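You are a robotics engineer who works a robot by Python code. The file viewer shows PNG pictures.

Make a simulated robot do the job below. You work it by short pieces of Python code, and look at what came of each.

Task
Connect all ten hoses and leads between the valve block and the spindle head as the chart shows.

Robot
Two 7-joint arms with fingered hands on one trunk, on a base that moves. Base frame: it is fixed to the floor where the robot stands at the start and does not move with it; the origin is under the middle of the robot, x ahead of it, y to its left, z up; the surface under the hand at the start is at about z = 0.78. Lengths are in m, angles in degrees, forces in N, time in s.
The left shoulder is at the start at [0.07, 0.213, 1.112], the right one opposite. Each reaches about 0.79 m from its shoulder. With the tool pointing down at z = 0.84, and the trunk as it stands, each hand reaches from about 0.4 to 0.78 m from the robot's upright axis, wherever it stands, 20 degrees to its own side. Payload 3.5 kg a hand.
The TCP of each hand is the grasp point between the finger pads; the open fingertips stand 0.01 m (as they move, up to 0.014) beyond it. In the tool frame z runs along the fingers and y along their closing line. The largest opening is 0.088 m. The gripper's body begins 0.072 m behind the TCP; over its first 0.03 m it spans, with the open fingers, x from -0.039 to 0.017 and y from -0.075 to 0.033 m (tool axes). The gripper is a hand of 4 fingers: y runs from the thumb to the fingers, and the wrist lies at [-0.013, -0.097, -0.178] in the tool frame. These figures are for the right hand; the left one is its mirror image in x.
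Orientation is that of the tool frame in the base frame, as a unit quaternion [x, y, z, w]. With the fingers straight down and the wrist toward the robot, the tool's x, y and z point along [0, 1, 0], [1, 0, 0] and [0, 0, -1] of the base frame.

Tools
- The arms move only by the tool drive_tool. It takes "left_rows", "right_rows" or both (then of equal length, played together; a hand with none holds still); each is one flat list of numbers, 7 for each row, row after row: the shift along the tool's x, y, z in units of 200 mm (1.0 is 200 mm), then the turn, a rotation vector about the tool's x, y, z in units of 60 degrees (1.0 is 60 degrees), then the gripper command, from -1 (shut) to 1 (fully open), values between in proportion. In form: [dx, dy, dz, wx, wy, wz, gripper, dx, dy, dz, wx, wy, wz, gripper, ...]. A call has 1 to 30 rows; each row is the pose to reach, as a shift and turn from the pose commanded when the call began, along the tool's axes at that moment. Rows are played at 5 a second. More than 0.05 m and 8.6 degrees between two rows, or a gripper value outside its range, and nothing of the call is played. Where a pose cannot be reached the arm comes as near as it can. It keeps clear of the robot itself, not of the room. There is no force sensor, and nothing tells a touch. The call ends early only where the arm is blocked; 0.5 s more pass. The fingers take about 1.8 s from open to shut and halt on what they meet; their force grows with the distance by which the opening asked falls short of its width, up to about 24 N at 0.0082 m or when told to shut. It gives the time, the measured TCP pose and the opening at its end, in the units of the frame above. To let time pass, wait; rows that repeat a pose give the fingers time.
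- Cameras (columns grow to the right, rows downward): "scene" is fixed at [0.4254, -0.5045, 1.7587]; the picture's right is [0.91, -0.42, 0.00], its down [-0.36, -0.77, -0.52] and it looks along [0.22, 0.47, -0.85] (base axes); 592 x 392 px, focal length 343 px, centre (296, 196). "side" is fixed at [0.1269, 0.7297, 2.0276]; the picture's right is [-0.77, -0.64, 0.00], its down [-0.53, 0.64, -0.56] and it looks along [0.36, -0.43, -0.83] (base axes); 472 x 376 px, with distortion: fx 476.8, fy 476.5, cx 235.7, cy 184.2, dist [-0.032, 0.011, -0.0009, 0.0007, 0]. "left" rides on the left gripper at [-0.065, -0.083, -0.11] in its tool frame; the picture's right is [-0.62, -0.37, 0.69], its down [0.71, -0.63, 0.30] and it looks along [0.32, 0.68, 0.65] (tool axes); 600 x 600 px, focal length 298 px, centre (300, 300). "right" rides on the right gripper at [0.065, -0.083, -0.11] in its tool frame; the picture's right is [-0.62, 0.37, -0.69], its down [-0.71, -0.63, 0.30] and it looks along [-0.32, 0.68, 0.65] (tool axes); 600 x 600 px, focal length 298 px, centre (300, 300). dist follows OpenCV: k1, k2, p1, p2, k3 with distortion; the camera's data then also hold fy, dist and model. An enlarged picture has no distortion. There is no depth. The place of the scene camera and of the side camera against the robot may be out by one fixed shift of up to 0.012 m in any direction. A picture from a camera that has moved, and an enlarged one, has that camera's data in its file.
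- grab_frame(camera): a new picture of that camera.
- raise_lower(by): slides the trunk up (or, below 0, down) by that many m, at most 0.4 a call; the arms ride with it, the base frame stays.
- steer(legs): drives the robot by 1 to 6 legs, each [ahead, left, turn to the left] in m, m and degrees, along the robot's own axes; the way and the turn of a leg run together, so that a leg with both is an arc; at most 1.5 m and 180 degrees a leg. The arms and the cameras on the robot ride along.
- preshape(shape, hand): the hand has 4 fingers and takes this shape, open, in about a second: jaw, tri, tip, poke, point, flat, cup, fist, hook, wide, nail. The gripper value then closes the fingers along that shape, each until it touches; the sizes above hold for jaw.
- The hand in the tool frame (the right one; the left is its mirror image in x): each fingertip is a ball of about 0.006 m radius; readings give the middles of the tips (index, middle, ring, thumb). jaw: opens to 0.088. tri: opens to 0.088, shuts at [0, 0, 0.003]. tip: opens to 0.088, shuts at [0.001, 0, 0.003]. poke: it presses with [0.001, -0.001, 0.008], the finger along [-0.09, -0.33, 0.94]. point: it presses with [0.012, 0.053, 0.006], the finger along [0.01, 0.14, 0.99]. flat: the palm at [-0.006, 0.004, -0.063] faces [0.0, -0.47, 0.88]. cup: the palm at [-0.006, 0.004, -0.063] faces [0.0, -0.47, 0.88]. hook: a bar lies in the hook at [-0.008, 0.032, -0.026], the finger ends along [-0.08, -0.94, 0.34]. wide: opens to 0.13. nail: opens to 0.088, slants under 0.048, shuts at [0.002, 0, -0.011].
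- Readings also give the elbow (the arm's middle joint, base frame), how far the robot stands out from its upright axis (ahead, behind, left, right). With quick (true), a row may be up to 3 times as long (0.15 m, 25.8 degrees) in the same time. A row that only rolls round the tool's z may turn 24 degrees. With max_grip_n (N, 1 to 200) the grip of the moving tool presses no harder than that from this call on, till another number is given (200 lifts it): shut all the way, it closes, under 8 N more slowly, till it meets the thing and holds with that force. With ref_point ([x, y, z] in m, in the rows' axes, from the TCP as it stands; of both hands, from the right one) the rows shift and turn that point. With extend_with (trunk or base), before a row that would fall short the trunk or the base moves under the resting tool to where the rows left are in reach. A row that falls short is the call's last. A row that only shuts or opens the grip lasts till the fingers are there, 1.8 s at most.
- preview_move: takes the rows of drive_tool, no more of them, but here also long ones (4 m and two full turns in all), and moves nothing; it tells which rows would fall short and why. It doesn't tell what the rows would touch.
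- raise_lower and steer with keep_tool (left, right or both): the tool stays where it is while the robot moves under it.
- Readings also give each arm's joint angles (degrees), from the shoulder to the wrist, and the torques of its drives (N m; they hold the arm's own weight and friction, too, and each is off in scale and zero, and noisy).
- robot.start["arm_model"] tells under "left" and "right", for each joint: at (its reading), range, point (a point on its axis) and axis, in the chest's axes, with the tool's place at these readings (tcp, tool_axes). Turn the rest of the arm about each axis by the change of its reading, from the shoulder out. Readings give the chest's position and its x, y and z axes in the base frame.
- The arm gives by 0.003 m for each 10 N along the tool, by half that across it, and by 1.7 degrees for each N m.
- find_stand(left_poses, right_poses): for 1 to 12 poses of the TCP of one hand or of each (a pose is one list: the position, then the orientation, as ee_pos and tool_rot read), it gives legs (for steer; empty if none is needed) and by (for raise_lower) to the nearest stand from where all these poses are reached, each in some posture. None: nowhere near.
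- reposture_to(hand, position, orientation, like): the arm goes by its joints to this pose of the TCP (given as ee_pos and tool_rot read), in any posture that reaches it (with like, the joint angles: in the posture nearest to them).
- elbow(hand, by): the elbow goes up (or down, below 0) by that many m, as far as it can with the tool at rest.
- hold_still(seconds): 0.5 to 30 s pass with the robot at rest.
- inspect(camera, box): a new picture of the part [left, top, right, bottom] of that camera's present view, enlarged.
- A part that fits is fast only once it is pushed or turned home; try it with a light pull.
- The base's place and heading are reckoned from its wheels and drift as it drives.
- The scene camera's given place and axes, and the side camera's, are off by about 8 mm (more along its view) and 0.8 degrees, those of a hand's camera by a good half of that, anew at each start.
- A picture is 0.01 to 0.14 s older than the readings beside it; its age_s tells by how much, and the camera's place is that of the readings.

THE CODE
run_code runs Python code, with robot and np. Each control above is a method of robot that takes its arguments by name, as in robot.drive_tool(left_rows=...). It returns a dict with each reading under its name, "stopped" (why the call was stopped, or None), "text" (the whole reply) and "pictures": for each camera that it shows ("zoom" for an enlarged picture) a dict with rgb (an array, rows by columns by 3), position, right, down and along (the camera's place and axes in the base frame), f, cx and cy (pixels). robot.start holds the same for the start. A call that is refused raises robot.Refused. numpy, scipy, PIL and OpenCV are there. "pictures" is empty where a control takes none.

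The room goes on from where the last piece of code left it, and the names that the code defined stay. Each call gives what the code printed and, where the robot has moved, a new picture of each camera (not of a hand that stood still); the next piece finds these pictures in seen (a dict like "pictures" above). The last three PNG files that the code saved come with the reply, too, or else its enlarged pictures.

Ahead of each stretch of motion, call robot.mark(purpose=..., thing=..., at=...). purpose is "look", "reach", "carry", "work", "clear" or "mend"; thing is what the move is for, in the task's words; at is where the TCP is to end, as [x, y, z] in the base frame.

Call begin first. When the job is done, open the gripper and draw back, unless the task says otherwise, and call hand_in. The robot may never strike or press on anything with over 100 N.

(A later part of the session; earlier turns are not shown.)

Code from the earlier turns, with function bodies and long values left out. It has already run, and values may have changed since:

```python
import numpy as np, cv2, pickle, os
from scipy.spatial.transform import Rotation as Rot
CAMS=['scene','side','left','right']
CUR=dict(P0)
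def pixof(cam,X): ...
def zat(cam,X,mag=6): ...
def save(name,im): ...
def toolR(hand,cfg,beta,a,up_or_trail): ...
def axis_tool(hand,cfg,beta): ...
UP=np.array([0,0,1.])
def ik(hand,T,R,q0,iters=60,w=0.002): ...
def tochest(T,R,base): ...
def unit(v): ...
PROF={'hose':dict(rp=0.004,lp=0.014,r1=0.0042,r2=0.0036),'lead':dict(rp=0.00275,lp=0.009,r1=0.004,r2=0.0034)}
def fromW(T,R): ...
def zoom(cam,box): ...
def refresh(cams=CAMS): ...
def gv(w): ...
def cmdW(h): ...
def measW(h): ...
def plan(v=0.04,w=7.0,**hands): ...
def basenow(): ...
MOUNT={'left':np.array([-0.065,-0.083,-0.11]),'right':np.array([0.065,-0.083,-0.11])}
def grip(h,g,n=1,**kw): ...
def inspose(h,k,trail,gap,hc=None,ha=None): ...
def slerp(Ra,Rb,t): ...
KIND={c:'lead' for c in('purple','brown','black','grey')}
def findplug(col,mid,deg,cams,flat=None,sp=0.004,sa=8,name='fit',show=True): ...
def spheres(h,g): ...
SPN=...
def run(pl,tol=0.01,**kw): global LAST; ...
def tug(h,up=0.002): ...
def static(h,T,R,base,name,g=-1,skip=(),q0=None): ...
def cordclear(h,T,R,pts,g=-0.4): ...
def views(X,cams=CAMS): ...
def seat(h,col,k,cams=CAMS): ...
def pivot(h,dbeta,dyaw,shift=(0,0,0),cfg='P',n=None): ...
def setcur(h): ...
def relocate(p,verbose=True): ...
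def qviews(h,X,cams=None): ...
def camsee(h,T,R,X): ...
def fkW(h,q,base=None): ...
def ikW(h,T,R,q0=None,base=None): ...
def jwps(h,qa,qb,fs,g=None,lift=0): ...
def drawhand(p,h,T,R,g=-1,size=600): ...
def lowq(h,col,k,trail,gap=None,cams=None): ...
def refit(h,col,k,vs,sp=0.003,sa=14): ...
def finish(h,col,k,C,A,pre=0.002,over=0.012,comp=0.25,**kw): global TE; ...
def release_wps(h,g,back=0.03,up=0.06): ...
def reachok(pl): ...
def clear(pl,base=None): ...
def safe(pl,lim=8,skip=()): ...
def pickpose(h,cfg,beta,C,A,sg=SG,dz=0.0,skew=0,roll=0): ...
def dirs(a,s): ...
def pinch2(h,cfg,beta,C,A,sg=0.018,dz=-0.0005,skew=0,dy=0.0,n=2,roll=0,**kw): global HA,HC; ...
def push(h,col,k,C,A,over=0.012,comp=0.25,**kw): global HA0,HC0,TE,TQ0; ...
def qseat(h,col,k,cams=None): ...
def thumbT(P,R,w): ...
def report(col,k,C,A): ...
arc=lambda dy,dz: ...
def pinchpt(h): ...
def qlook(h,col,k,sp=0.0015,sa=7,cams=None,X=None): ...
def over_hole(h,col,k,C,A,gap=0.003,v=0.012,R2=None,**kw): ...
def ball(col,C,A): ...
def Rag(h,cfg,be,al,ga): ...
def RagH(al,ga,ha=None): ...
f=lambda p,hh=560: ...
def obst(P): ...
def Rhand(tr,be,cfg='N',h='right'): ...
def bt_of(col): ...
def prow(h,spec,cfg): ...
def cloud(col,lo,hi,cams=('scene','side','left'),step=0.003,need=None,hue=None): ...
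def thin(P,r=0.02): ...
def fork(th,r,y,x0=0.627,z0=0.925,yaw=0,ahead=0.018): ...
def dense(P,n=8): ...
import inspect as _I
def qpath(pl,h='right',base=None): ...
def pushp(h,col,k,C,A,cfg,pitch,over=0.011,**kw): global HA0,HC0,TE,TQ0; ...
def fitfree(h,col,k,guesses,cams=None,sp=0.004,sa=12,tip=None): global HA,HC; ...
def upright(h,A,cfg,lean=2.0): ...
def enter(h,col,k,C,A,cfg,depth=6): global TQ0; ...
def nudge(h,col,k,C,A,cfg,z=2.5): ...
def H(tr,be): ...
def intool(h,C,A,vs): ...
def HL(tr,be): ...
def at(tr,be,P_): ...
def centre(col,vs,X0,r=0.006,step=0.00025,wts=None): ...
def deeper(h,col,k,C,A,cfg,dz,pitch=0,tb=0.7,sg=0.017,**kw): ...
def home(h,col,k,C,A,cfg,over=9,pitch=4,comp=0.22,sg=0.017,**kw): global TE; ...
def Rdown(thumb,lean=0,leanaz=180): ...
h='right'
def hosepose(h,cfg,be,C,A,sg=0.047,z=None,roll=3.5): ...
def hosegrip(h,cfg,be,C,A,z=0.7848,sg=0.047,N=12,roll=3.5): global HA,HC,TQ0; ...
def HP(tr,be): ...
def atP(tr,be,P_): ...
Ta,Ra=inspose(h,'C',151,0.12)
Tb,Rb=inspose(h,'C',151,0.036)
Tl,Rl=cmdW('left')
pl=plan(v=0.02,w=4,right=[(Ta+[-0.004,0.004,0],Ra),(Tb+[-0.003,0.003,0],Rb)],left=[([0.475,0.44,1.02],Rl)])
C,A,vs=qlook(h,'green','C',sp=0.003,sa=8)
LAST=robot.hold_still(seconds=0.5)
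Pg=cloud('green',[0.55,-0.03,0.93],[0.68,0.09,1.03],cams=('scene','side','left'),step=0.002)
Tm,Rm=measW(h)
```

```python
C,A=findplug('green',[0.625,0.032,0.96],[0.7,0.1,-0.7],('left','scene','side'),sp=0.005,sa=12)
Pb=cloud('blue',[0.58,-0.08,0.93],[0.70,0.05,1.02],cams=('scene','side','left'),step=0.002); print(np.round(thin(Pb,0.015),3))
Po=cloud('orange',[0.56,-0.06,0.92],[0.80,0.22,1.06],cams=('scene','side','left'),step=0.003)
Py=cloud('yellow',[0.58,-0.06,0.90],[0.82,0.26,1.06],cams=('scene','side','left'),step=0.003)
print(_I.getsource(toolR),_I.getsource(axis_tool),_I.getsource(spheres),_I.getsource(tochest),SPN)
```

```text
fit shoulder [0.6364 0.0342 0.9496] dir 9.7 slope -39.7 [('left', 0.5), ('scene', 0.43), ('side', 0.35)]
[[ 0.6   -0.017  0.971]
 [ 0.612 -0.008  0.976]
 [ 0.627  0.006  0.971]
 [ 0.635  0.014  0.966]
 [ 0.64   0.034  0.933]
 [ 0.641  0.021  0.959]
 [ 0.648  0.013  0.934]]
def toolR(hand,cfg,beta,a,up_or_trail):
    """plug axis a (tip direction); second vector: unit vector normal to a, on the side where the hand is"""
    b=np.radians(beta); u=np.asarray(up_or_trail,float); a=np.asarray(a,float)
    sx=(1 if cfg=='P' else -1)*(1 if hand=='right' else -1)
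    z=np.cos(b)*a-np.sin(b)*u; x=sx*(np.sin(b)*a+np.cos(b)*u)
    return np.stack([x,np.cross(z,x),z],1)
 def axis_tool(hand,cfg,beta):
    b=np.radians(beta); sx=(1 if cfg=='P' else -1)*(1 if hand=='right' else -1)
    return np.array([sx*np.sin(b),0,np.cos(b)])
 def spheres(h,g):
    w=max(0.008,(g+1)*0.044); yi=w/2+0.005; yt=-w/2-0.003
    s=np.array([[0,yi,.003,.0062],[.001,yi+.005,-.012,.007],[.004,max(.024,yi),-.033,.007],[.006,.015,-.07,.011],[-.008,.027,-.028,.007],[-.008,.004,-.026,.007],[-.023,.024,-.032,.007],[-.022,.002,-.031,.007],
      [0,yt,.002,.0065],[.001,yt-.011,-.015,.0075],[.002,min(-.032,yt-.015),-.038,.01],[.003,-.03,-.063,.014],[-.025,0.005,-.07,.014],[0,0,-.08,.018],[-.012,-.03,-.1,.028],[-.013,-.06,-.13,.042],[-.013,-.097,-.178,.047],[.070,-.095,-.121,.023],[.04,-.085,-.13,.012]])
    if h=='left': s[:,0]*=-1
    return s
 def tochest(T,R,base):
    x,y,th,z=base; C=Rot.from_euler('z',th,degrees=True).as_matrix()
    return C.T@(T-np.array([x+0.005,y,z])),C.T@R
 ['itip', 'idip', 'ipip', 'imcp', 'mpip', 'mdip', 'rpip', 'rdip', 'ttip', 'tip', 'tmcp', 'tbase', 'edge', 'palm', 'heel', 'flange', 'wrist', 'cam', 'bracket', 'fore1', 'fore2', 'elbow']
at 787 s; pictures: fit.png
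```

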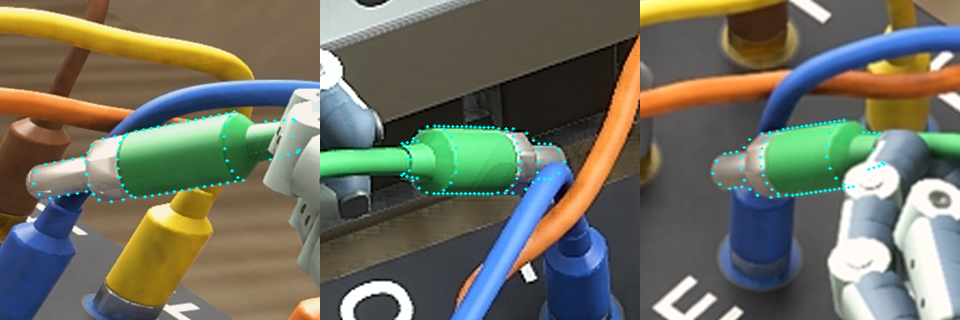

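```python
def handsph(hh,T,R,g):
    s=spheres(hh,g); return T+s[:,:3]@R.T,s[:,3]
def handgap(Tl,Rl,gl,Tr,Rr,gr):
    a,ra=handsph('left',Tl,Rl,gl); b,rb=handsph('right',Tr,Rr,gr); D=np.linalg.norm(a[:,None]-b[None],axis=2)-ra[:,None]-rb[None]; i,j=np.unravel_index(D.argmin(),D.shape)
    return round(D[i,j]*1000),SPN[i],SPN[j]
PINL=np.array([0.0008,0,0.003]); Tr,Rr=measW('right'); u0=unit(UP-(UP@A)*A); ql=np.array(LAST['left_joint angles']); pts=np.vstack([Pb,Po,Py])
for be in (50,65,80):
  for roll in (0,25,50):
    u=Rot.from_rotvec(-np.radians(roll)*A).apply(u0); R=toolR('left','N',be,A,u); M=C-0.017*A+0.002*R[:,2]; T=M-R@PINL
    print(be,roll,'wrist',np.round(T+R@[0.013,-0.097,-0.178],3),handgap(T,R,gv(0.03),Tr,Rr,-1),cordclear('left',T,R,pts,gv(0.03)))
    for B in (basenow(),[0.02,0.145,-15,1.106]): static('left',T,R,B,'   ',q0=ql,g=gv(0.03))
```

```text
50 0 wrist [0.618 0.129 1.139] (12, 'tip', 'itip') {'itip': 0, 'idip': -9}
                       [ 98 -20  35  11   0 -68 -62] e 0.003 m 3 {'pE': (21, 'itip')}
                       [106  18  77  61  52 -28 -99] e 0.000 m 32 {'pE': (21, 'itip')}
50 25 wrist [0.575 0.175 1.097] (6, 'tbase', 'rpip') {'itip': -7, 'idip': -1}
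                       [ 93   6  91  54  38 -16 -96] e 0.000 m 29 {}
                       [ 89  37  98  86  42   0 -89] e 0.000 m 42 {}
50 50 wrist [0.526 0.191 1.042] (-10, 'tbase', 'mpip') {'itip': -6}
                       [ 78  18 100  78  18   9 -90] e 0.000 m 41 {}
                       [ 74  45 103 103  17  21 -86] e 0.000 m 41 {}
65 0 wrist [0.664 0.137 1.13 ] (16, 'tip', 'itip') {'itip': 1, 'idip': -9}
                       [ 96 -19  42   7   0 -78 -57] e 0.037 m 4 {'pE': (21, 'itip')}
                       [107  10  60  43  41 -57 -89] e 0.000 m 33 {'pE': (21, 'itip')}
65 25 wrist [0.618 0.192 1.087] (14, 'tip', 'idip') {'itip': -7, 'idip': -1}
                       [ 96  -1  73  36  23 -46 -78] e 0.000 m 22 {}
                       [ 89  34  97  74  41 -20 -87] e 0.000 m 43 {}
65 50 wrist [0.563 0.215 1.027] (6, 'tbase', 'mpip') {'itip': -6}
                       [ 78  17 100  67  18 -12 -85] e 0.000 m 40 {}
                       [ 72  46 104  94  15   0 -80] e 0.000 m 43 {}
80 0 wrist [0.705 0.144 1.11 ] (17, 'ttip', 'itip') {'itip': 1, 'idip': -7}
                       [ 93 -19  49   3   0 -88 -50] e 0.071 m 1 {'pE': (22, 'itip')}
                       [ 96   3  46  18  -1 -85 -49] e 0.000 m 16 {'pE': (22, 'itip')}
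80 25 wrist [0.658 0.203 1.065] (18, 'ttip', 'itip') {'itip': -7, 'idip': 0}
                       [ 91  -6  64  21   0 -66 -53] e 0.017 m 17 {}
                       [ 89  29  94  58  40 -41 -84] e 0.000 m 44 {}
80 50 wrist [0.601 0.23  1.004] (18, 'tip', 'idip') {'itip': -6, 'heel': -14, 'flange': 3}
                       [ 77  11  99  50  16 -35 -79] e 0.000 m 34 {}
                       [ 70  43 104  83  11 -20 -75] e 0.000 m 43 {}
at 787 s; pictures: none, as the robot has not moved
```

```python
print(np.round(np.array(LAST['left_fingertips'])*1000,1),LAST['left_opening'],LAST['left_shape'])
Bl=dense(np.array([[0.646,0.021,0.935],[0.642,0.019,0.956],[0.635,0.014,0.966],[0.627,0.006,0.971],[0.612,-0.008,0.976]])) 
for be in (65,72):
  for roll in (25,35,45):
   for sg in (0.018,0.021):
    u=Rot.from_rotvec(-np.radians(roll)*A).apply(u0); R=toolR('left','N',be,A,u); M=C-sg*A+0.001*R[:,2]; T=M-R@PINL
    tips=T+np.array([[-0.006,0.018,0.003],[0.0075,0.018,0.003],[0,-0.018,0.003]])@R.T
    print(be,roll,sg,handgap(T,R,gv(0.025),Tr,Rr,-1),np.round((np.linalg.norm(tips[:,None]-Bl[None],axis=2).min(1)-0.0095)*1000,1),cordclear('left',T,R,np.vstack([Po,Py]),gv(0.025)),np.round(R[:,2],2),np.round(R[:,1],2))
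```

```text
[[ -7.2  16.7   4. ]
 [  7.1  15.6   2.6]
 [ 21.5  -5.7 -46.4]
 [ -0.3 -17.    2.2]] 0.0215 tri
65 25 0.018 (12, 'tip', 'itip') [-1.6 -6.3 29.3] {} [-0.13 -0.41 -0.9 ] [ 0.42 -0.85  0.33]
65 25 0.021 (10, 'tip', 'itip') [-0.5 -5.3 30.4] {} [-0.13 -0.41 -0.9 ] [ 0.42 -0.85  0.33]
65 35 0.018 (11, 'tmcp', 'mpip') [-1.9 -3.6 29.1] {} [-0.06 -0.54 -0.84] [ 0.5  -0.75  0.44]
65 35 0.021 (8, 'tmcp', 'mpip') [-0.4 -3.1 30.1] {} [-0.06 -0.54 -0.84] [ 0.5  -0.75  0.44]
65 45 0.018 (8, 'tbase', 'mpip') [-0.7 -0.5 28.6] {} [ 0.02 -0.65 -0.76] [ 0.56 -0.62  0.54]
65 45 0.021 (6, 'tbase', 'mpip') [ 1.  -0.1 29.6] {} [ 0.02 -0.65 -0.76] [ 0.56 -0.62  0.54]
72 25 0.018 (14, 'tip', 'itip') [-1.6 -6.7 29.4] {} [-0.24 -0.45 -0.86] [ 0.42 -0.85  0.33]
72 25 0.021 (12, 'tip', 'itip') [-0.3 -5.7 30.4] {} [-0.24 -0.45 -0.86] [ 0.42 -0.85  0.33]
72 35 0.018 (14, 'tip', 'itip') [-1.5 -4.4 29.1] {} [-0.16 -0.58 -0.8 ] [ 0.5  -0.75  0.44]
72 35 0.021 (11, 'tip', 'idip') [ 0.2 -3.8 30.2] {} [-0.16 -0.58 -0.8 ] [ 0.5  -0.75  0.44]
72 45 0.018 (14, 'tmcp', 'idip') [ 0.1 -1.3 28.6] {'heel': 3} [-0.08 -0.7  -0.71] [ 0.56 -0.62  0.54]
72 45 0.021 (11, 'tip', 'idip') [ 1.8 -0.9 29.7] {} [-0.08 -0.7  -0.71] [ 0.56 -0.62  0.54]
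at 787 s; pictures: none, as the robot has not moved
```

```python
PINL=np.array([0,0,0.003])
for be in (60,66,72):
  ha=axis_tool('left','N',be); hc=PINL+0.020*ha
  for tr in (90,105,120,135):
    T,R=inspose('left','C',tr,-0.002,hc,ha); static('left',T,R,basenow(),'%d %d'%(be,tr),q0=ql,g=gv(0.015),skip=('pC',)); print('      ',cordclear('left',T,R,np.vstack([Po,Py,Bl]),gv(0.015)))
```

```text
60 90                  [ 71  19 102  81  22  18 -33] e 0.000 m 42 {'spindle': (11, 'rdip'), 'pE': (16, 'idip')}
       {}
60 105                 [ 68  17 102  89  18  40 -27] e 0.000 m 40 {'spindle': (11, 'rdip'), 'pE': (19, 'itip')}
       {}
60 120                 [ 67  12 100  91  14  61 -23] e 0.000 m 35 {'spindle': (9, 'rdip'), 'pE': (20, 'itip')}
       {}
60 135                 [70  4 97 86 21 78 -7] e 0.000 m 27 {'spindle': (9, 'rdip')}
       {}
66 90                  [ 67  20 102  81  16  14 -33] e 0.000 m 43 {'spindle': (7, 'rdip'), 'pE': (16, 'idip')}
       {}
66 105                 [ 64  18 102  89   9  37 -32] e 0.000 m 41 {'spindle': (7, 'rdip'), 'pE': (19, 'itip')}
       {}
66 120                 [ 64  13  97  92  -3  58 -33] e 0.000 m 36 {'spindle': (5, 'rdip'), 'pE': (20, 'itip')}
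       {}
66 135                 [ 71   6  87  88  -1  76 -15] e 0.000 m 29 {'spindle': (5, 'rdip')}
       {}
72 90                  [ 64  20 103  80  10  10 -34] e 0.000 m 43 {'spindle': (4, 'rdip'), 'pE': (16, 'idip')}
       {}
72 105                 [ 60  19 102  89   0  33 -36] e 0.000 m 42 {'spindle': (3, 'rdip'), 'pE': (19, 'itip')}
       {}
72 120                 [ 60  13  95  91 -18  53 -41] e 0.000 m 36 {'spindle': (1, 'rdip'), 'pE': (20, 'itip')}
       {}
72 135                 [ 69   5  80  86 -30  73 -32] e 0.000 m 28 {'spindle': (1, 'rdip')}
       {}
at 787 s; pictures: none, as the robot has not moved
```

```python
def bodypose(hh,cfg,be,roll,C,A,sg,beyond=0.0015):
    u0=unit(UP-(UP@A)*A); u=Rot.from_rotvec(-np.radians(roll)*A).apply(u0); R=toolR(hh,cfg,be,A,u); M=C-sg*A+beyond*R[:,2]; return M-R@PINL,R
Tg,Rg=bodypose('left','N',67,43,C,A,0.0185); g=gv(0.027); Tl,Rl=cmdW('left')
wps=[([0.57,0.22,1.07],slerp(Rl,Rg,0.7),g),(Tg-0.07*Rg[:,2],Rg,g),(Tg-0.032*Rg[:,2],Rg,g,0.025)]
full=plan(left=wps+[(Tg,Rg,g,0.012)]); print(safe(full))
pts=np.vstack([Po,Py]); print([ (handgap(T,R,gg,Tr,Rr,-1)[0],cordclear('left',T,R,pts,gg)) for T,R,gg in full['left']])
```

```text
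left 16 rows; margin (24, 0) err 0.0000 end q [ 89.  14.  82.  61.   9. -23. -72.] {'pE': (26.1, 'itip', 15)}
True
[(331, {}), (302, {}), (268, {}), (234, {}), (201, {}), (170, {}), (141, {}), (107, {}), (74, {}), (43, {}), (26, {}), (16, {}), (11, {}), (10, {}), (11, {}), (11, {})]
at 787 s; pictures: scene, side
```

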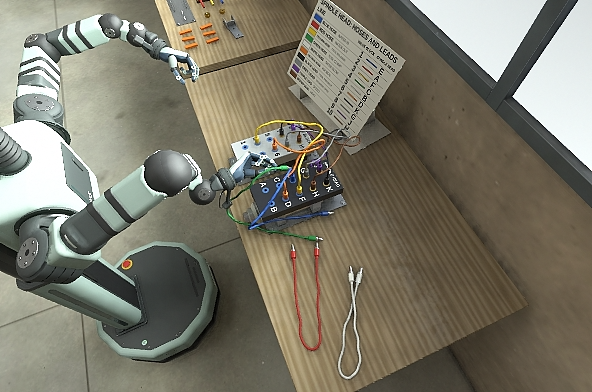

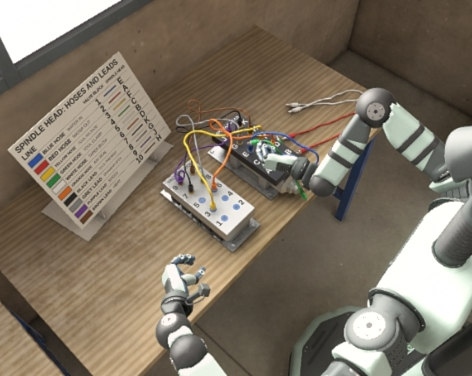

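```python
pl=plan(left=wps)
robot.mark(purpose='mend',thing='green hose plug, taken from the right thumb',at=[float(x) for x in Tg]); run(pl)
refresh(CAMS)
C,A=findplug('green',C-0.016*A,A,('left','scene','side'),sp=0.003,sa=8)
Tm,Rm=measW('left'); print('off',Tm-cmdW('left')[0],np.round(np.array(LAST['left_fingertips'])[[0,1,3]]*1000,1).tolist()); print('body centre in tool',np.round((C-0.0185*A-Tm)@Rm*1000,1),A@Rm)
```

```text
left t=790.6 at [0.6244 0.0527 0.986 ] off [ 1.3 -0.5 -1.1] 0.4 deg open 0.0269 q [ 84.  18. 100.  64.  27. -20. -84.] cz 1.1062
fit shoulder [0.6368 0.0325 0.9508] dir 10.4 slope -38.0 [('left', 0.36), ('scene', 0.42), ('side', 0.35)]
off [ 0.0013 -0.0005 -0.0011] [[-7.0, 19.1, 2.9], [6.0, 19.1, 3.4], [-0.4, -19.7, 2.1]]
body centre in tool [-2.4  1.1 33. ] [0.9293 0.0153 0.369 ]
at 791 s; pictures: scene, left, side, fit.png
```

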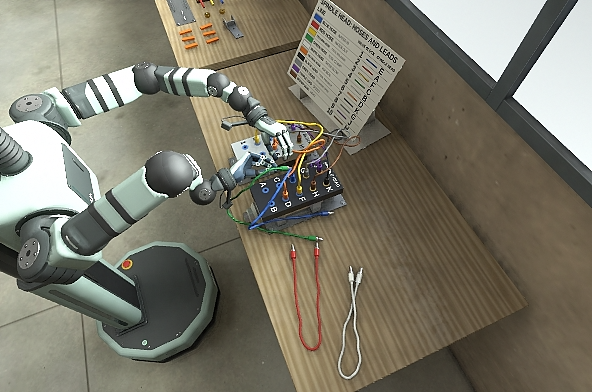

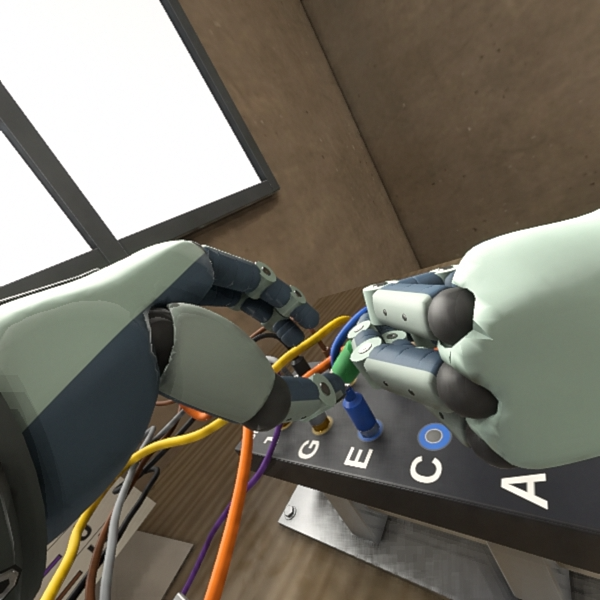

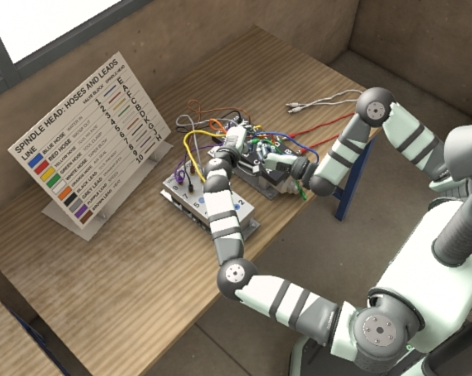

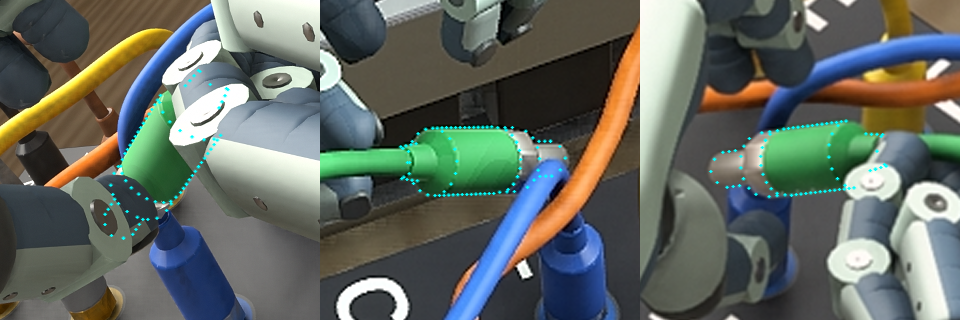

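```python
T,R=cmdW('left'); Tn=T+R@np.array([-0.0015,0.0008,0.0315])
pl=plan(v=0.01,left=[(Tn,R)])
if safe(pl) and run(pl):
    refresh(CAMS); C,A=findplug('green',C-0.016*A,A,('left','scene','side'),sp=0.003,sa=8)
    Tm,Rm=measW('left'); e=(C-0.0185*A-Tm)@Rm*1000; print('body centre in tool',np.round(e,1),A@Rm)
    if np.linalg.norm(e-[0,0,1.5])<3.5:
        grip('left',-1,2,max_grip_n=14); print(np.round(np.array(LAST['left_fingertips'])[[0,1,3]]*1000,1).tolist())
```

```text
left 5 rows; margin (38, 3) err 0.0000 end q [ 85.  15.  91.  61.  18. -22. -79.] {'pE': (27.8, 'itip', 4)}
left t=792.2 at [0.6225 0.032  0.964 ] off [1.  0.1 0.1] 0.3 deg open 0.0271 q [ 82.  15.  99.  62.  24. -19. -85.] cz 1.1062
fit shoulder [0.6362 0.0323 0.9518] dir 9.9 slope -36.6 [('left', 0.18), ('scene', 0.24), ('side', 0.32)]
body centre in tool [-1.3  0.3  2.4] [0.9341 0.0348 0.3554]
left t=794.4 at [0.6219 0.0318 0.9626] off [ 0.4 -0.1 -1.3] 0.4 deg open 0.0084 q [ 82.  15.  99.  62.  24. -19. -85.] cz 1.1061
[[-6.8, 11.5, 3.1], [6.4, 9.9, 3.8], [0.1, -10.0, 1.9]]
at 794 s; pictures: scene, left, side, fit.png
```

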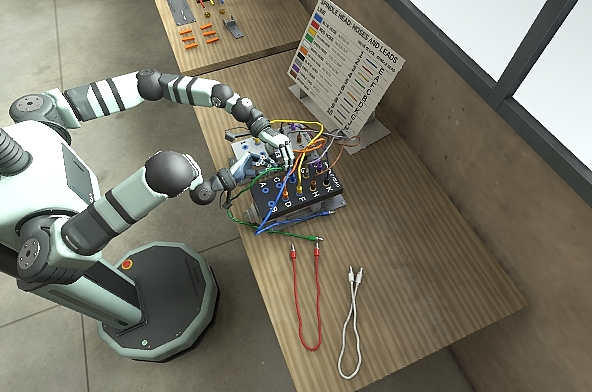

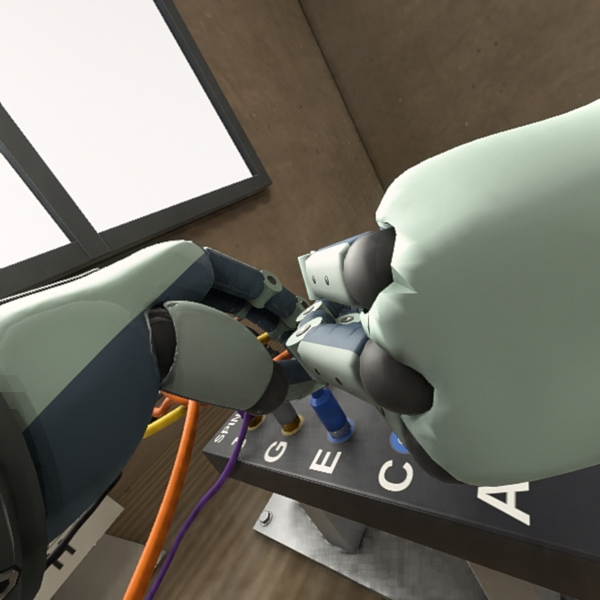

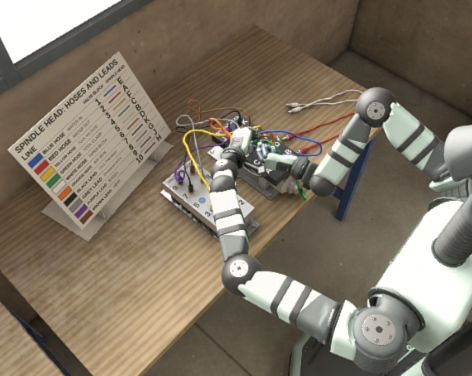

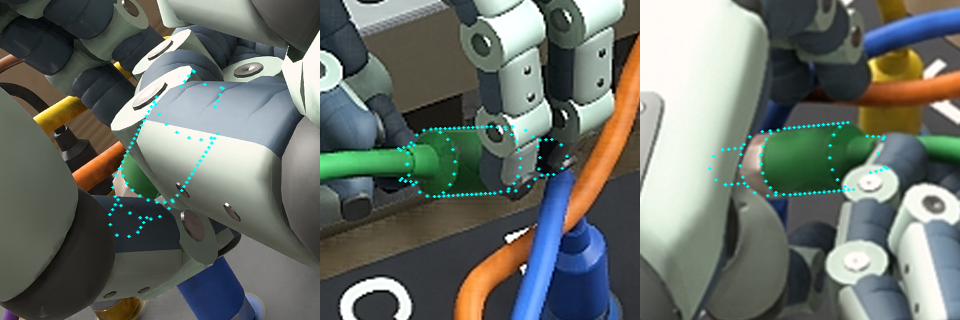

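```python
refresh(CAMS); X=np.array([0.622,0.032,0.962])
save('a',np.hstack([cv2.resize(zat(c,X,m)['rgb'],(450,450)) if False else cv2.resize(zoom(c,list(np.r_[pixof(c,X)[0]-w,pixof(c,X)[0]+w]))['rgb'],(480,480)) for c,w,m in (('scene',22,6),('side',24,6),('right',70,4))]))
print(PROF[KIND['green']])
```

```text
{'rp': 0.004, 'lp': 0.014, 'r1': 0.0041, 'r2': 0.0035}
at 794 s; pictures: a.png
```

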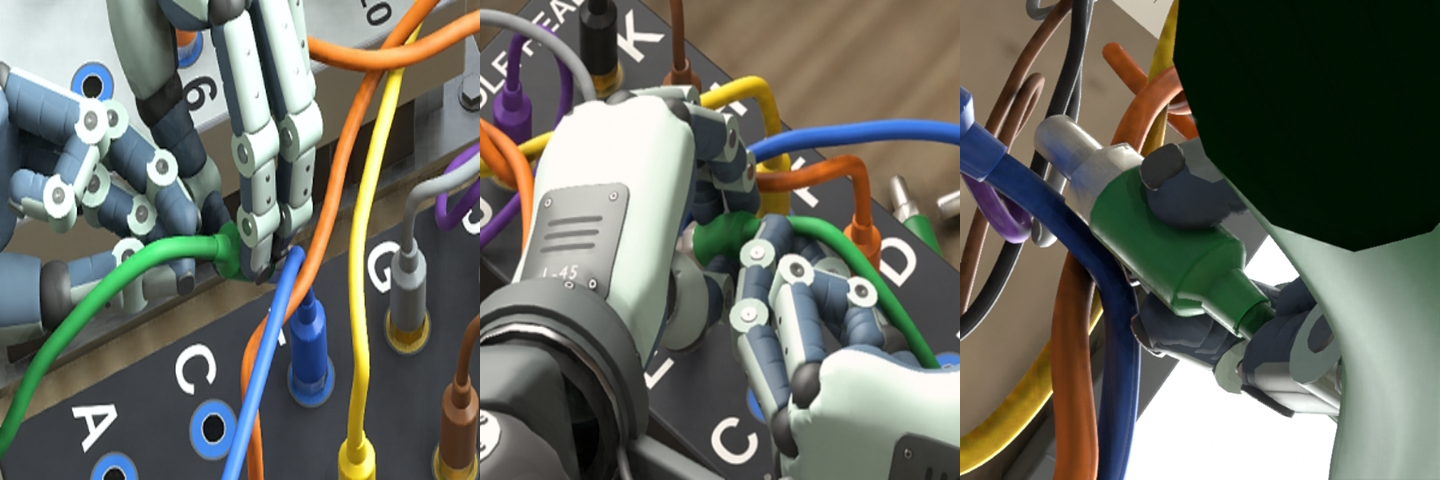

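```python
C,A=findplug('green',C-0.016*A,A,('right','scene','side'),sp=0.004,sa=15)
Tm,Rm=measW('left'); F=Tm+np.array(LAST['left_fingertips'])[[0,1,3]]@Rm.T; e=F-C; u=unit(Rm[:,2]-(Rm[:,2]@A)*A)
print('s',np.round(e@A*1000,1),'beyond',np.round(e@u*1000,1),'side',np.round(e@np.cross(A,u)*1000,1),A@Rm)
```

```text
fit shoulder [0.6344 0.0311 0.9453] dir 9.1 slope -47.0 [('right', 0.34), ('scene', 0.16), ('side', 0.19)]
s [-26.4 -14.4 -19.2] beyond [ 2.5 -3.2 -2.8] side [-11.  -10.6   9.7] [ 0.8726 -0.0792  0.482 ]
at 794 s; pictures: fit.png
```

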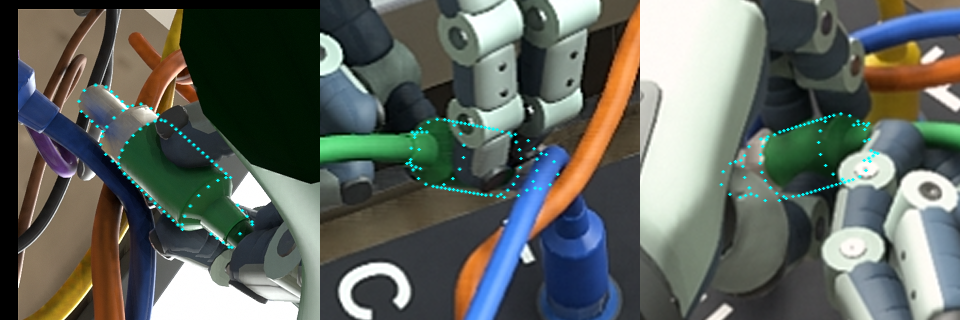

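```python
Tl,Rl=cmdW('left'); Tm,Rm=measW('left'); HC=(C-Tm)@Rm; HA=A@Rm
Tr,Rr=cmdW('right'); print('left cam',Tl+Rl@MOUNT['left'])
Ro=Rdown(245,10)
wr=[(Tr+[-0.03,0.004,-0.008],Rr,-1,0.015),(Tr+[-0.10,0.02,0.0],Rr,-1,0.025),([0.45,0.02,1.07],slerp(Rr,Ro,0.45),gv(0.016)),([0.52,-0.13,1.04],Ro,gv(0.016))]
wl=[(Tl+[0.0,0,0.008],Rl)]
pl=plan(right=wr[:2],left=wl); print(safe(pl)); print([handgap(*a,*b) for a,b in zip(pl['left'],pl['right'])])
pl2=plan(right=wr); print(safe(pl2)); print([handgap(Tl+[0,0,0.008],Rl,-1,*b)[0] for b in pl2['right']])
```

```text
left cam [0.524  0.1293 1.0287]
right 6 rows; margin (9, 5) err 0.0000 end q [  98.   27.   64.  135.   40.  103. -112.] {'nose': (31.1, 'cam', 0)}
left 6 rows; margin (37, 0) err 0.0000 end q [ 86.  15.  90.  62.  17. -22. -77.] {'pE': (26.1, 'itip', 0)}
True
[(6, 'tip', 'itip'), (15, 'tip', 'itip'), (34, 'tmcp', 'itip'), (43, 'cam', 'rpip'), (42, 'cam', 'rpip'), (43, 'cam', 'rpip')]
right 18 rows; margin (0, 7) err 0.4506 end q [  44.  -17.  146.  129.  -50.  114. -172.] {'nose': (31.0, 'cam', 0)}
right hand would fall short: row 8, 9, 10, 11, 12, 13, 14, 15, 16, 17, 18 (row 8: joint 4 at its end (1 is at the shoulder); short by 0.017 m and 4.0 degrees; another posture of the arm reaches the last pose; with extend_with the robot looks for a place from which the rows are in reach)
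False
[4, 12, 28, 44, 41, 44, 47, 52, 67, 85, 97, 108, 121, 139, 161, 166, 169, 171]
at 794 s; pictures: scene, side
```

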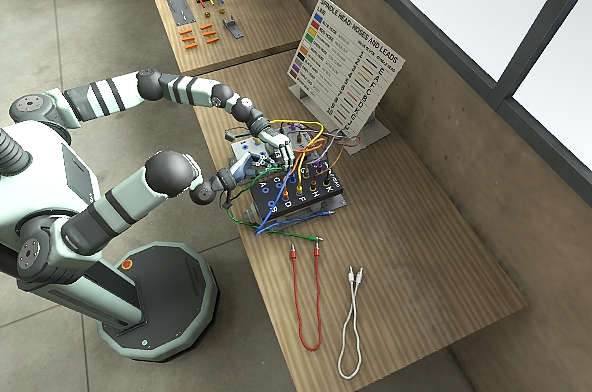

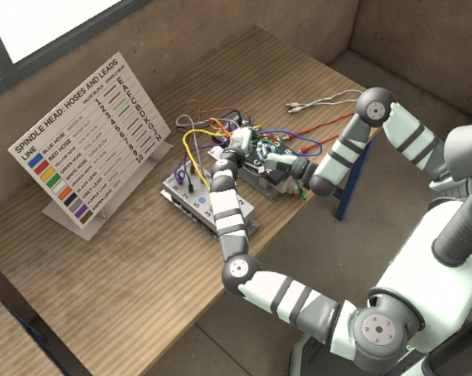

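```python
Pg=cloud('green',[0.40,-0.06,0.86],[0.60,0.06,1.02],cams=('scene','side'),step=0.002); print(np.round(thin(Pg,0.02),3))
wr=[(Tr+[-0.028,0.005,-0.007],Rr,-1,0.015),([0.52,0.048,0.99],slerp(Rr,Ro,0.12),-1,0.025),([0.515,0.0,1.045],slerp(Rr,Ro,0.55),gv(0.016)),([0.53,-0.13,1.04],Ro,gv(0.016))]
pl2=plan(right=wr); print(safe(pl2)); print([(handgap(Tl,Rl,-1,*b)[0],cordclear('right',b[0],b[1],Pg,b[2])) for b in pl2['right']])
```

```text
[[0.434 0.031 0.862]
 [0.459 0.039 0.898]
 [0.471 0.034 0.909]
 [0.541 0.025 0.974]
 [0.55  0.011 1.002]
 [0.556 0.025 0.983]
 [0.563 0.04  1.01 ]
 [0.575 0.025 0.989]
 [0.589 0.026 0.989]
 [0.596 0.025 0.982]]
right 15 rows; margin (0, 5) err 0.4678 end q [  46.  -18.  146.  128.  -53.  114. -172.] {'nose': (30.4, 'cam', 0)}
right hand would fall short: row 6, 7, 8, 9, 10, 11, 12, 13, 14, 15 (row 6: the arm can't take that pose from this posture; short by 0.005 m and 2.0 degrees; another posture of the arm reaches the last pose; with extend_with the robot looks for a place from which the rows are in reach)
False
[(6, {'rdip': 2, 'ttip': -1, 'tip': 0, 'tmcp': -12, 'tbase': 1, 'cam': -4}), (13, {'ttip': 5, 'tip': -2, 'tmcp': -8, 'cam': 2}), (30, {'ttip': 1, 'tip': -5}), (37, {'ttip': 5}), (34, {}), (37, {}), (47, {}), (64, {}), (82, {}), (100, {}), (116, {}), (128, {}), (146, {}), (162, {}), (169, {})]
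at 794 s; pictures: scene, side, 2557_zoom.png, 2558_zoom.png
```

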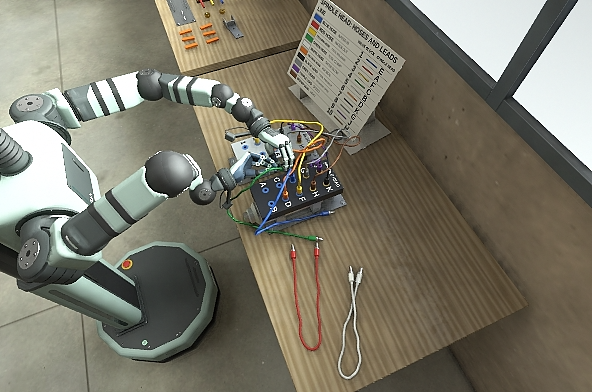

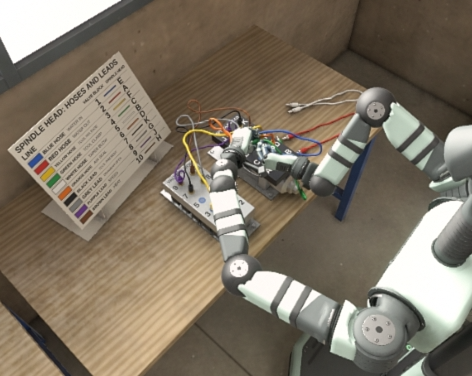

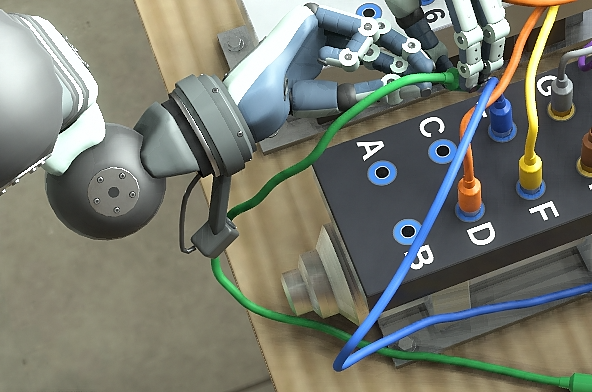

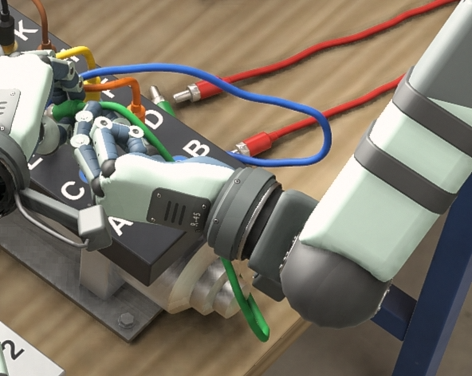

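```python
def qtrack(hh,ps,base=None):
    base=base or basenow(); q=np.array(LAST[hh+'_joint angles']); mm=99; ee=0; qs=[]
    for T,R,g in ps:
        q,e,m=ik(hh,*tochest(*fromW(T,R),base),q,iters=12); mm=min(mm,m); ee=max(ee,e); qs.append(q)
    return mm,ee,np.array(qs)
Ro=Rdown(255,10); out=[]
for f1 in (0.1,0.2):
  for f2 in (0.35,0.5):
    for ya in (0,15,28):
      for x2 in (0.53,0.55):
        Z=lambda a:Rot.from_euler('z',a,degrees=True).as_matrix()
        wr=[(Tr+[-0.026,0.005,-0.006],Z(ya*0.4)@slerp(Rr,Ro,f1),-1,0.015),([x2,0.046,1.0],Z(ya)@slerp(Rr,Ro,f2),-1,0.025),([x2,-0.01,1.045],Z(ya*0.5)@slerp(Rr,Ro,0.75),gv(0.016)),([0.55,-0.13,1.04],Ro,gv(0.016))]
        p=plan(right=wr); mm,ee,qs=qtrack('right',p['right']); gp=min(handgap(Tl,Rl,-1,*b)[0] for b in p['right'][1:])
        print(f1,f2,ya,x2,'margin %.0f err %.3f q6max %.0f gap %d'%(mm,ee,qs[:,5].max(),gp)); out.append((mm,ee,gp,wr))
```

```text
0.1 0.35 0 0.53 margin 12 err 0.000 q6max 81 gap 15
0.1 0.35 0 0.55 margin 15 err 0.000 q6max 81 gap 16
0.1 0.35 15 0.53 margin 0 err 0.306 q6max 114 gap 16
0.1 0.35 15 0.55 margin 0 err 0.027 q6max 80 gap 17
0.1 0.35 28 0.53 margin 0 err 0.319 q6max 114 gap 14
0.1 0.35 28 0.55 margin 0 err 0.309 q6max 114 gap 15
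0.1 0.5 0 0.53 margin 13 err 0.000 q6max 81 gap 16
0.1 0.5 0 0.55 margin 15 err 0.000 q6max 81 gap 17
0.1 0.5 15 0.53 margin 0 err 0.022 q6max 80 gap 17
0.1 0.5 15 0.55 margin 0 err 0.023 q6max 80 gap 18
0.1 0.5 28 0.53 margin 0 err 0.321 q6max 114 gap 14
0.1 0.5 28 0.55 margin 0 err 0.310 q6max 114 gap 16
0.2 0.35 0 0.53 margin 12 err 0.000 q6max 78 gap 10
0.2 0.35 0 0.55 margin 14 err 0.000 q6max 79 gap 12
0.2 0.35 15 0.53 margin 0 err 0.002 q6max 78 gap 9
0.2 0.35 15 0.55 margin 0 err 0.003 q6max 79 gap 11
0.2 0.35 28 0.53 margin 0 err 0.038 q6max 78 gap 9
0.2 0.35 28 0.55 margin 0 err 0.042 q6max 79 gap 11
0.2 0.5 0 0.53 margin 12 err 0.000 q6max 78 gap 12
0.2 0.5 0 0.55 margin 14 err 0.000 q6max 79 gap 14
0.2 0.5 15 0.53 margin 0 err 0.002 q6max 78 gap 11
0.2 0.5 15 0.55 margin 0 err 0.003 q6max 79 gap 12
0.2 0.5 28 0.53 margin 0 err 0.038 q6max 78 gap 10
0.2 0.5 28 0.55 margin 0 err 0.042 q6max 79 gap 11
at 794 s; pictures: none, as the robot has not moved
```

```python
wr=[(Tr+[-0.026,0.005,-0.006],slerp(Rr,Ro,0.1),-1,0.015),([0.54,0.046,1.0],slerp(Rr,Ro,0.45),-1,0.025),([0.54,-0.01,1.045],slerp(Rr,Ro,0.75),gv(0.016)),([0.55,-0.13,1.04],Ro,gv(0.016))]
pl=plan(right=wr)
if safe(pl):
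    robot.mark(purpose='clear',thing='green hose, handed to the left hand',at=[0.55,-0.13,1.04]); run(pl)
    h='left'; PIN=PINL
    C,A,vs=qlook(h,'green',None,sp=0.003,sa=10,cams=('left','right','scene','side')); intool(h,C,A,vs)
```

```text
right 14 rows; margin (15, 4) err 0.0000 end q [ 142.   46.   33.   83.   28.  -51. -108.] {}
right t=798.0 at [ 0.5472 -0.1308  1.0405] off [-2.8 -0.8  0.5] 0.3 deg open 0.0159 q [150.  31.  -1.  86. -23. -52. -78.] cz 1.106
   left rings ['C'][ 0.01  0.01 -0.01 -0.    0.    0.  ]
   right rings ['C'][ 0.06 -0.23 -0.01  0.07  0.02  0.01]
held [0.0161 0.0011 0.0138] [0.9269 0.0585 0.3706] beta 68.2 pinch at s=-18.8 off [ 1.8 -0.3 -4.5] [('left', 0.19), ('right', 0.33), ('scene', 0.1), ('side', 0.06)]
  tips s [-24.2  -9.1 -18.2] beyond axis [-1.5 -6.9 -4.8] side [-11.2 -10.7   8.7]
  in tool: slid 2.3 s [-25.1 -10.1 -19.1] beyond [-1.2 -6.7 -3.9] beta 68 side tilt 3 tips [[-7.6, 9.3, 2.6], [8.4, 9.8, 3.2], [0.5, -10.2, 1.8]]
at 800 s; pictures: scene, right, side, held.png
```

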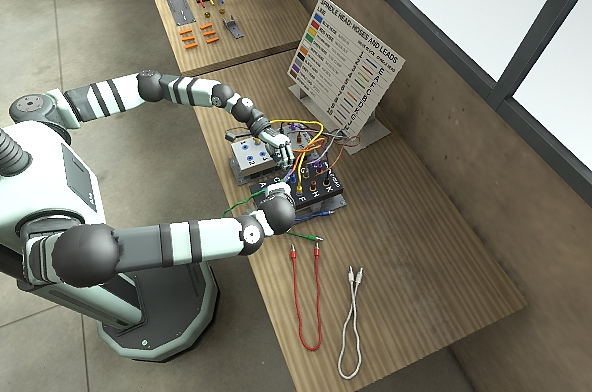

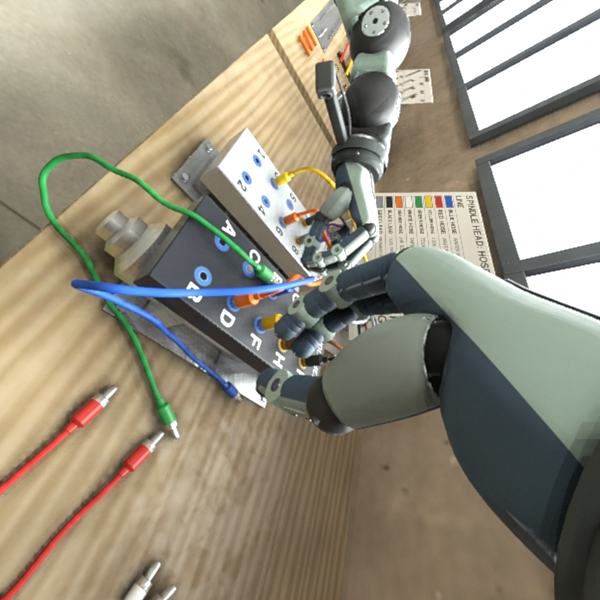

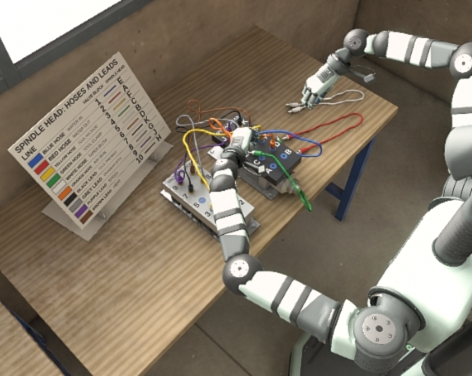

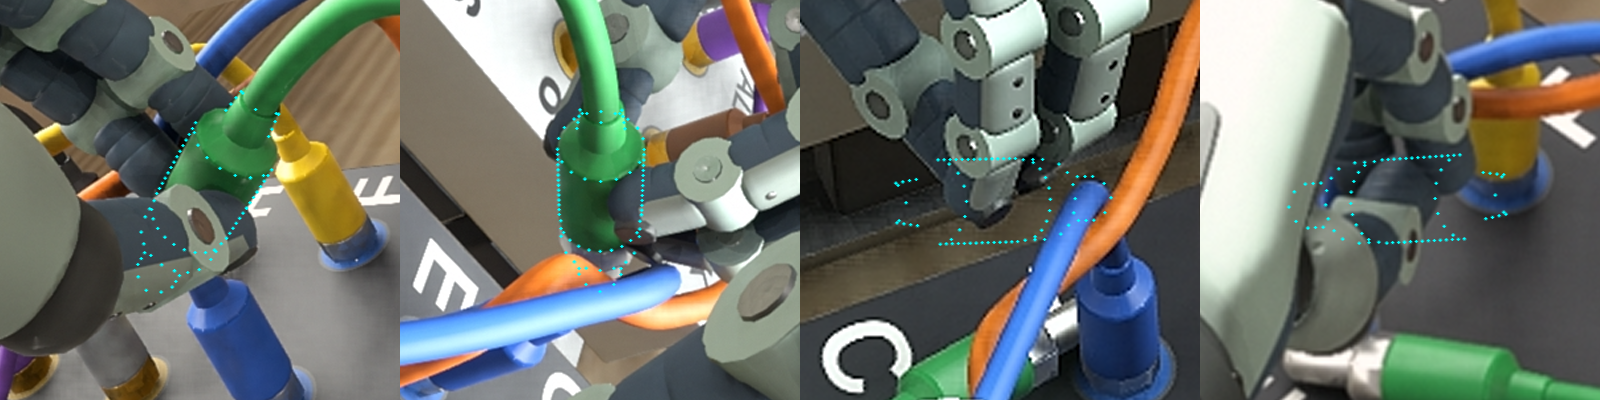

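```python
LAST=robot.hold_still(seconds=0.5); refresh(CAMS)
C,A=findplug('green',[0.61,0.03,0.9035],10,('right','scene','side','left'),flat=0.9035,sp=0.01,sa=15)
Pg=cloud('green',[0.30,-0.16,0.775],[0.66,0.08,0.96],cams=('scene','side','right'),step=0.002); print(np.round(thin(Pg,0.02),3))
```

```text
fit shoulder [0.6334 0.0303 0.9035] dir 27.8 slope 0.0 [('right', 0.12), ('scene', 0.11), ('side', 0.44), ('left', 0.26)]
[[ 0.414  0.037  0.824]
 [ 0.42   0.035  0.837]
 [ 0.431  0.036  0.849]
 [ 0.447  0.033  0.86 ]
 [ 0.44   0.04   0.845]
 [ 0.465  0.032  0.87 ]
 [ 0.483  0.027  0.879]
 [ 0.501  0.022  0.889]
 [ 0.517  0.021  0.9  ]
 [ 0.534  0.019  0.908]
 [ 0.55   0.016  0.914]
 [ 0.581 -0.072  0.775]
 [ 0.605  0.023  0.913]
 [ 0.614  0.028  0.905]
 [ 0.627  0.023  0.9  ]
 [ 0.635 -0.132  0.799]
 [ 0.626  0.028  0.891]
 [ 0.641 -0.138  0.789]]
at 800 s; pictures: scene, left, side, fit.png
```

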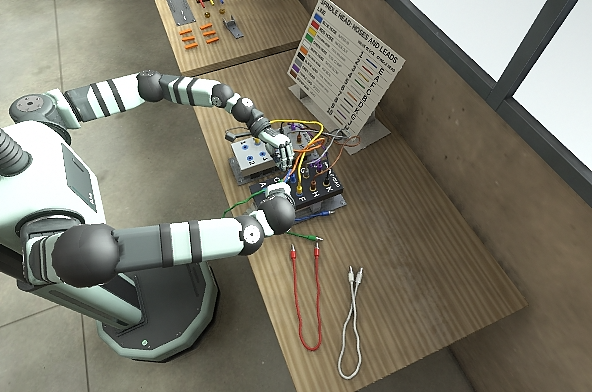

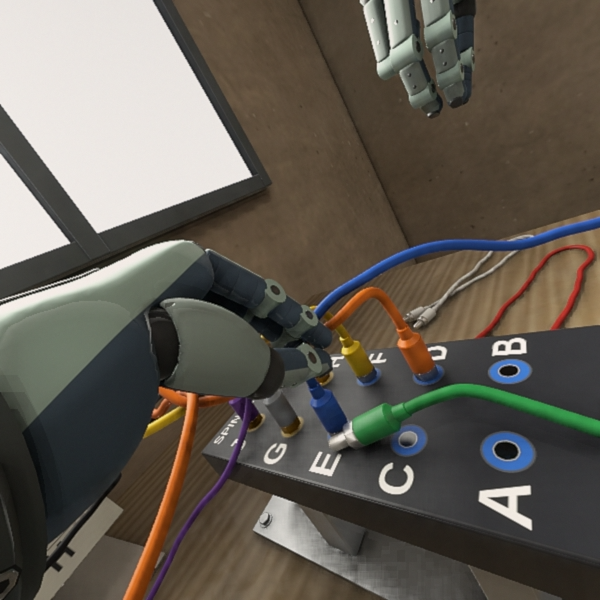

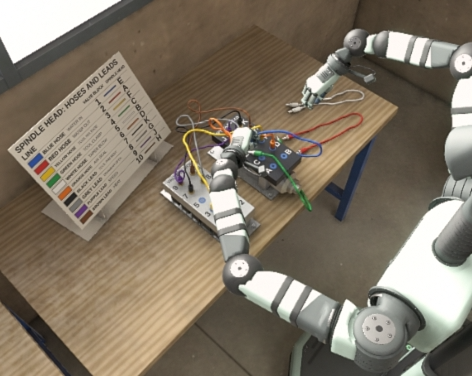

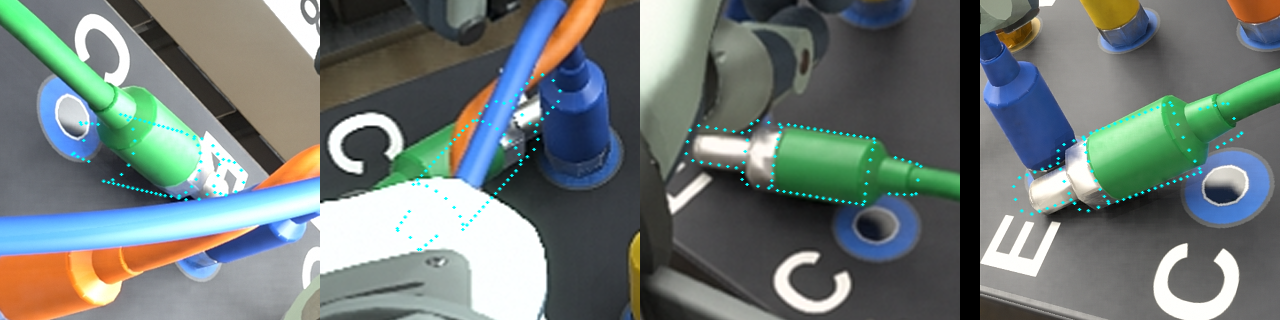

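```python
C,A=findplug('green',[0.617,0.027,0.906],[0.93,0.28,-0.22],('right','scene','side','left'),sp=0.004,sa=12)
Pg=cloud('green',[0.53,0.0,0.90],[0.60,0.04,0.94],cams=('left','side','right'),step=0.001)
for x in np.arange(0.54,0.60,0.008):
    m=np.abs(Pg[:,0]-x)<0.002
    if m.any(): print(np.round(Pg[m].mean(0),4),m.sum())
print(C-0.047*A)
```

```text
fit shoulder [0.6309 0.029  0.9028] dir 17.3 slope -14.9 [('right', 0.48), ('scene', 0.17), ('side', 0.5), ('left', 0.64)]
[0.54   0.0174 0.9096] 127
[0.548  0.0156 0.9125] 125
[0.556  0.0139 0.9152] 120
[0.564  0.0126 0.9174] 119
[0.572  0.0126 0.9177] 109
[0.58   0.0139 0.9163] 115
[0.588  0.0159 0.9145] 109
[0.5961 0.0185 0.9122] 153
[0.5876 0.0155 0.9149]
at 800 s; pictures: fit.png
```

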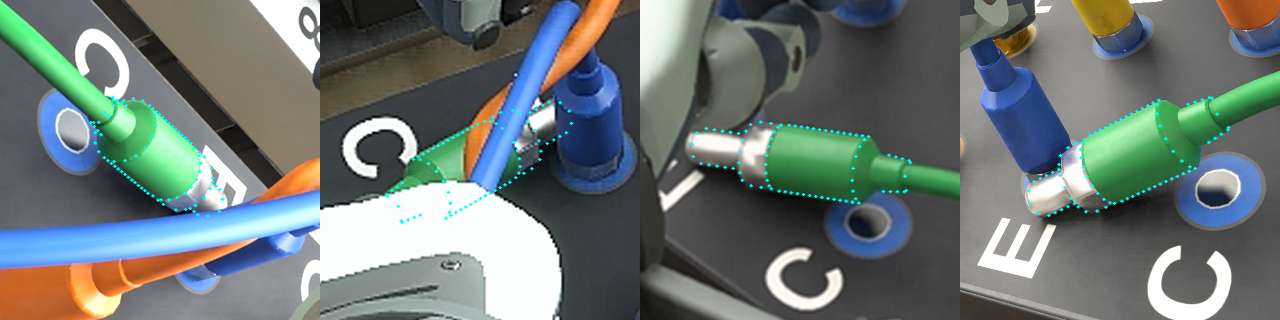

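```python
Po=cloud('orange',[0.56,-0.06,0.92],[0.80,0.22,1.06],cams=('scene','side','right'),step=0.003)
Pb=cloud('blue',[0.50,-0.10,0.93],[0.66,0.03,1.02],cams=('scene','side','right'),step=0.003)
pts=np.vstack([Po,Pb,Py]); ql=np.array(LAST['left_joint angles']); Tr,Rr=measW('right')
for be in (76,84):
  for roll in (15,28,40):
    T,R=bodypose('left','N',be,roll,C,A,0.046,0.004); static('left',T,R,basenow(),'%d %d'%(be,roll),q0=ql,g=gv(0.016))
    tips=T+np.array([[-0.007,0.014,0.004],[0.007,0.014,0.003],[0,-0.014,0.002]])@R.T
    print('     ',np.round(tips[:,2],4),cordclear('left',T,R,pts,gv(0.016)),handgap(T,R,-1,Tr,Rr,-1))
```

```text
76 15                  [ 95   6  79  62  31 -17 -90] e 0.000 m 29 {'pD': (16, 'itip')}
      [0.9134 0.9141 0.9082] {} (135, 'imcp', 'mpip')
76 28                  [ 86  14  85  72  20  -8 -93] e 0.000 m 37 {'pD': (17, 'itip')}
      [0.9168 0.9171 0.9056] {} (147, 'imcp', 'mpip')
76 40                  [ 78  19  89  78   8  -4 -98] e 0.000 m 42 {'spindle': (18, 'tmcp'), 'pD': (18, 'itip')}
      [0.9199 0.9197 0.9036] {} (153, 'ipip', 'itip')
84 15                  [ 94   3  77  53  30 -29 -87] e 0.000 m 26 {'pE': (18, 'rpip'), 'pD': (16, 'itip')}
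      [0.9144 0.9132 0.9082] {} (140, 'imcp', 'mpip')
84 28                  [ 86  12  85  65  21 -20 -91] e 0.000 m 35 {'pE': (19, 'rpip'), 'pD': (17, 'itip')}
      [0.9177 0.9163 0.9056] {} (150, 'ipip', 'itip')
84 40                  [ 77  17  90  70  10 -16 -94] e 0.000 m 40 {'spindle': (18, 'tmcp'), 'pD': (18, 'itip')}
      [0.9207 0.919  0.9036] {} (156, 'ipip', 'itip')
at 800 s; pictures: 2591_zoom.png, 2592_zoom.png, 2593_zoom.png
```

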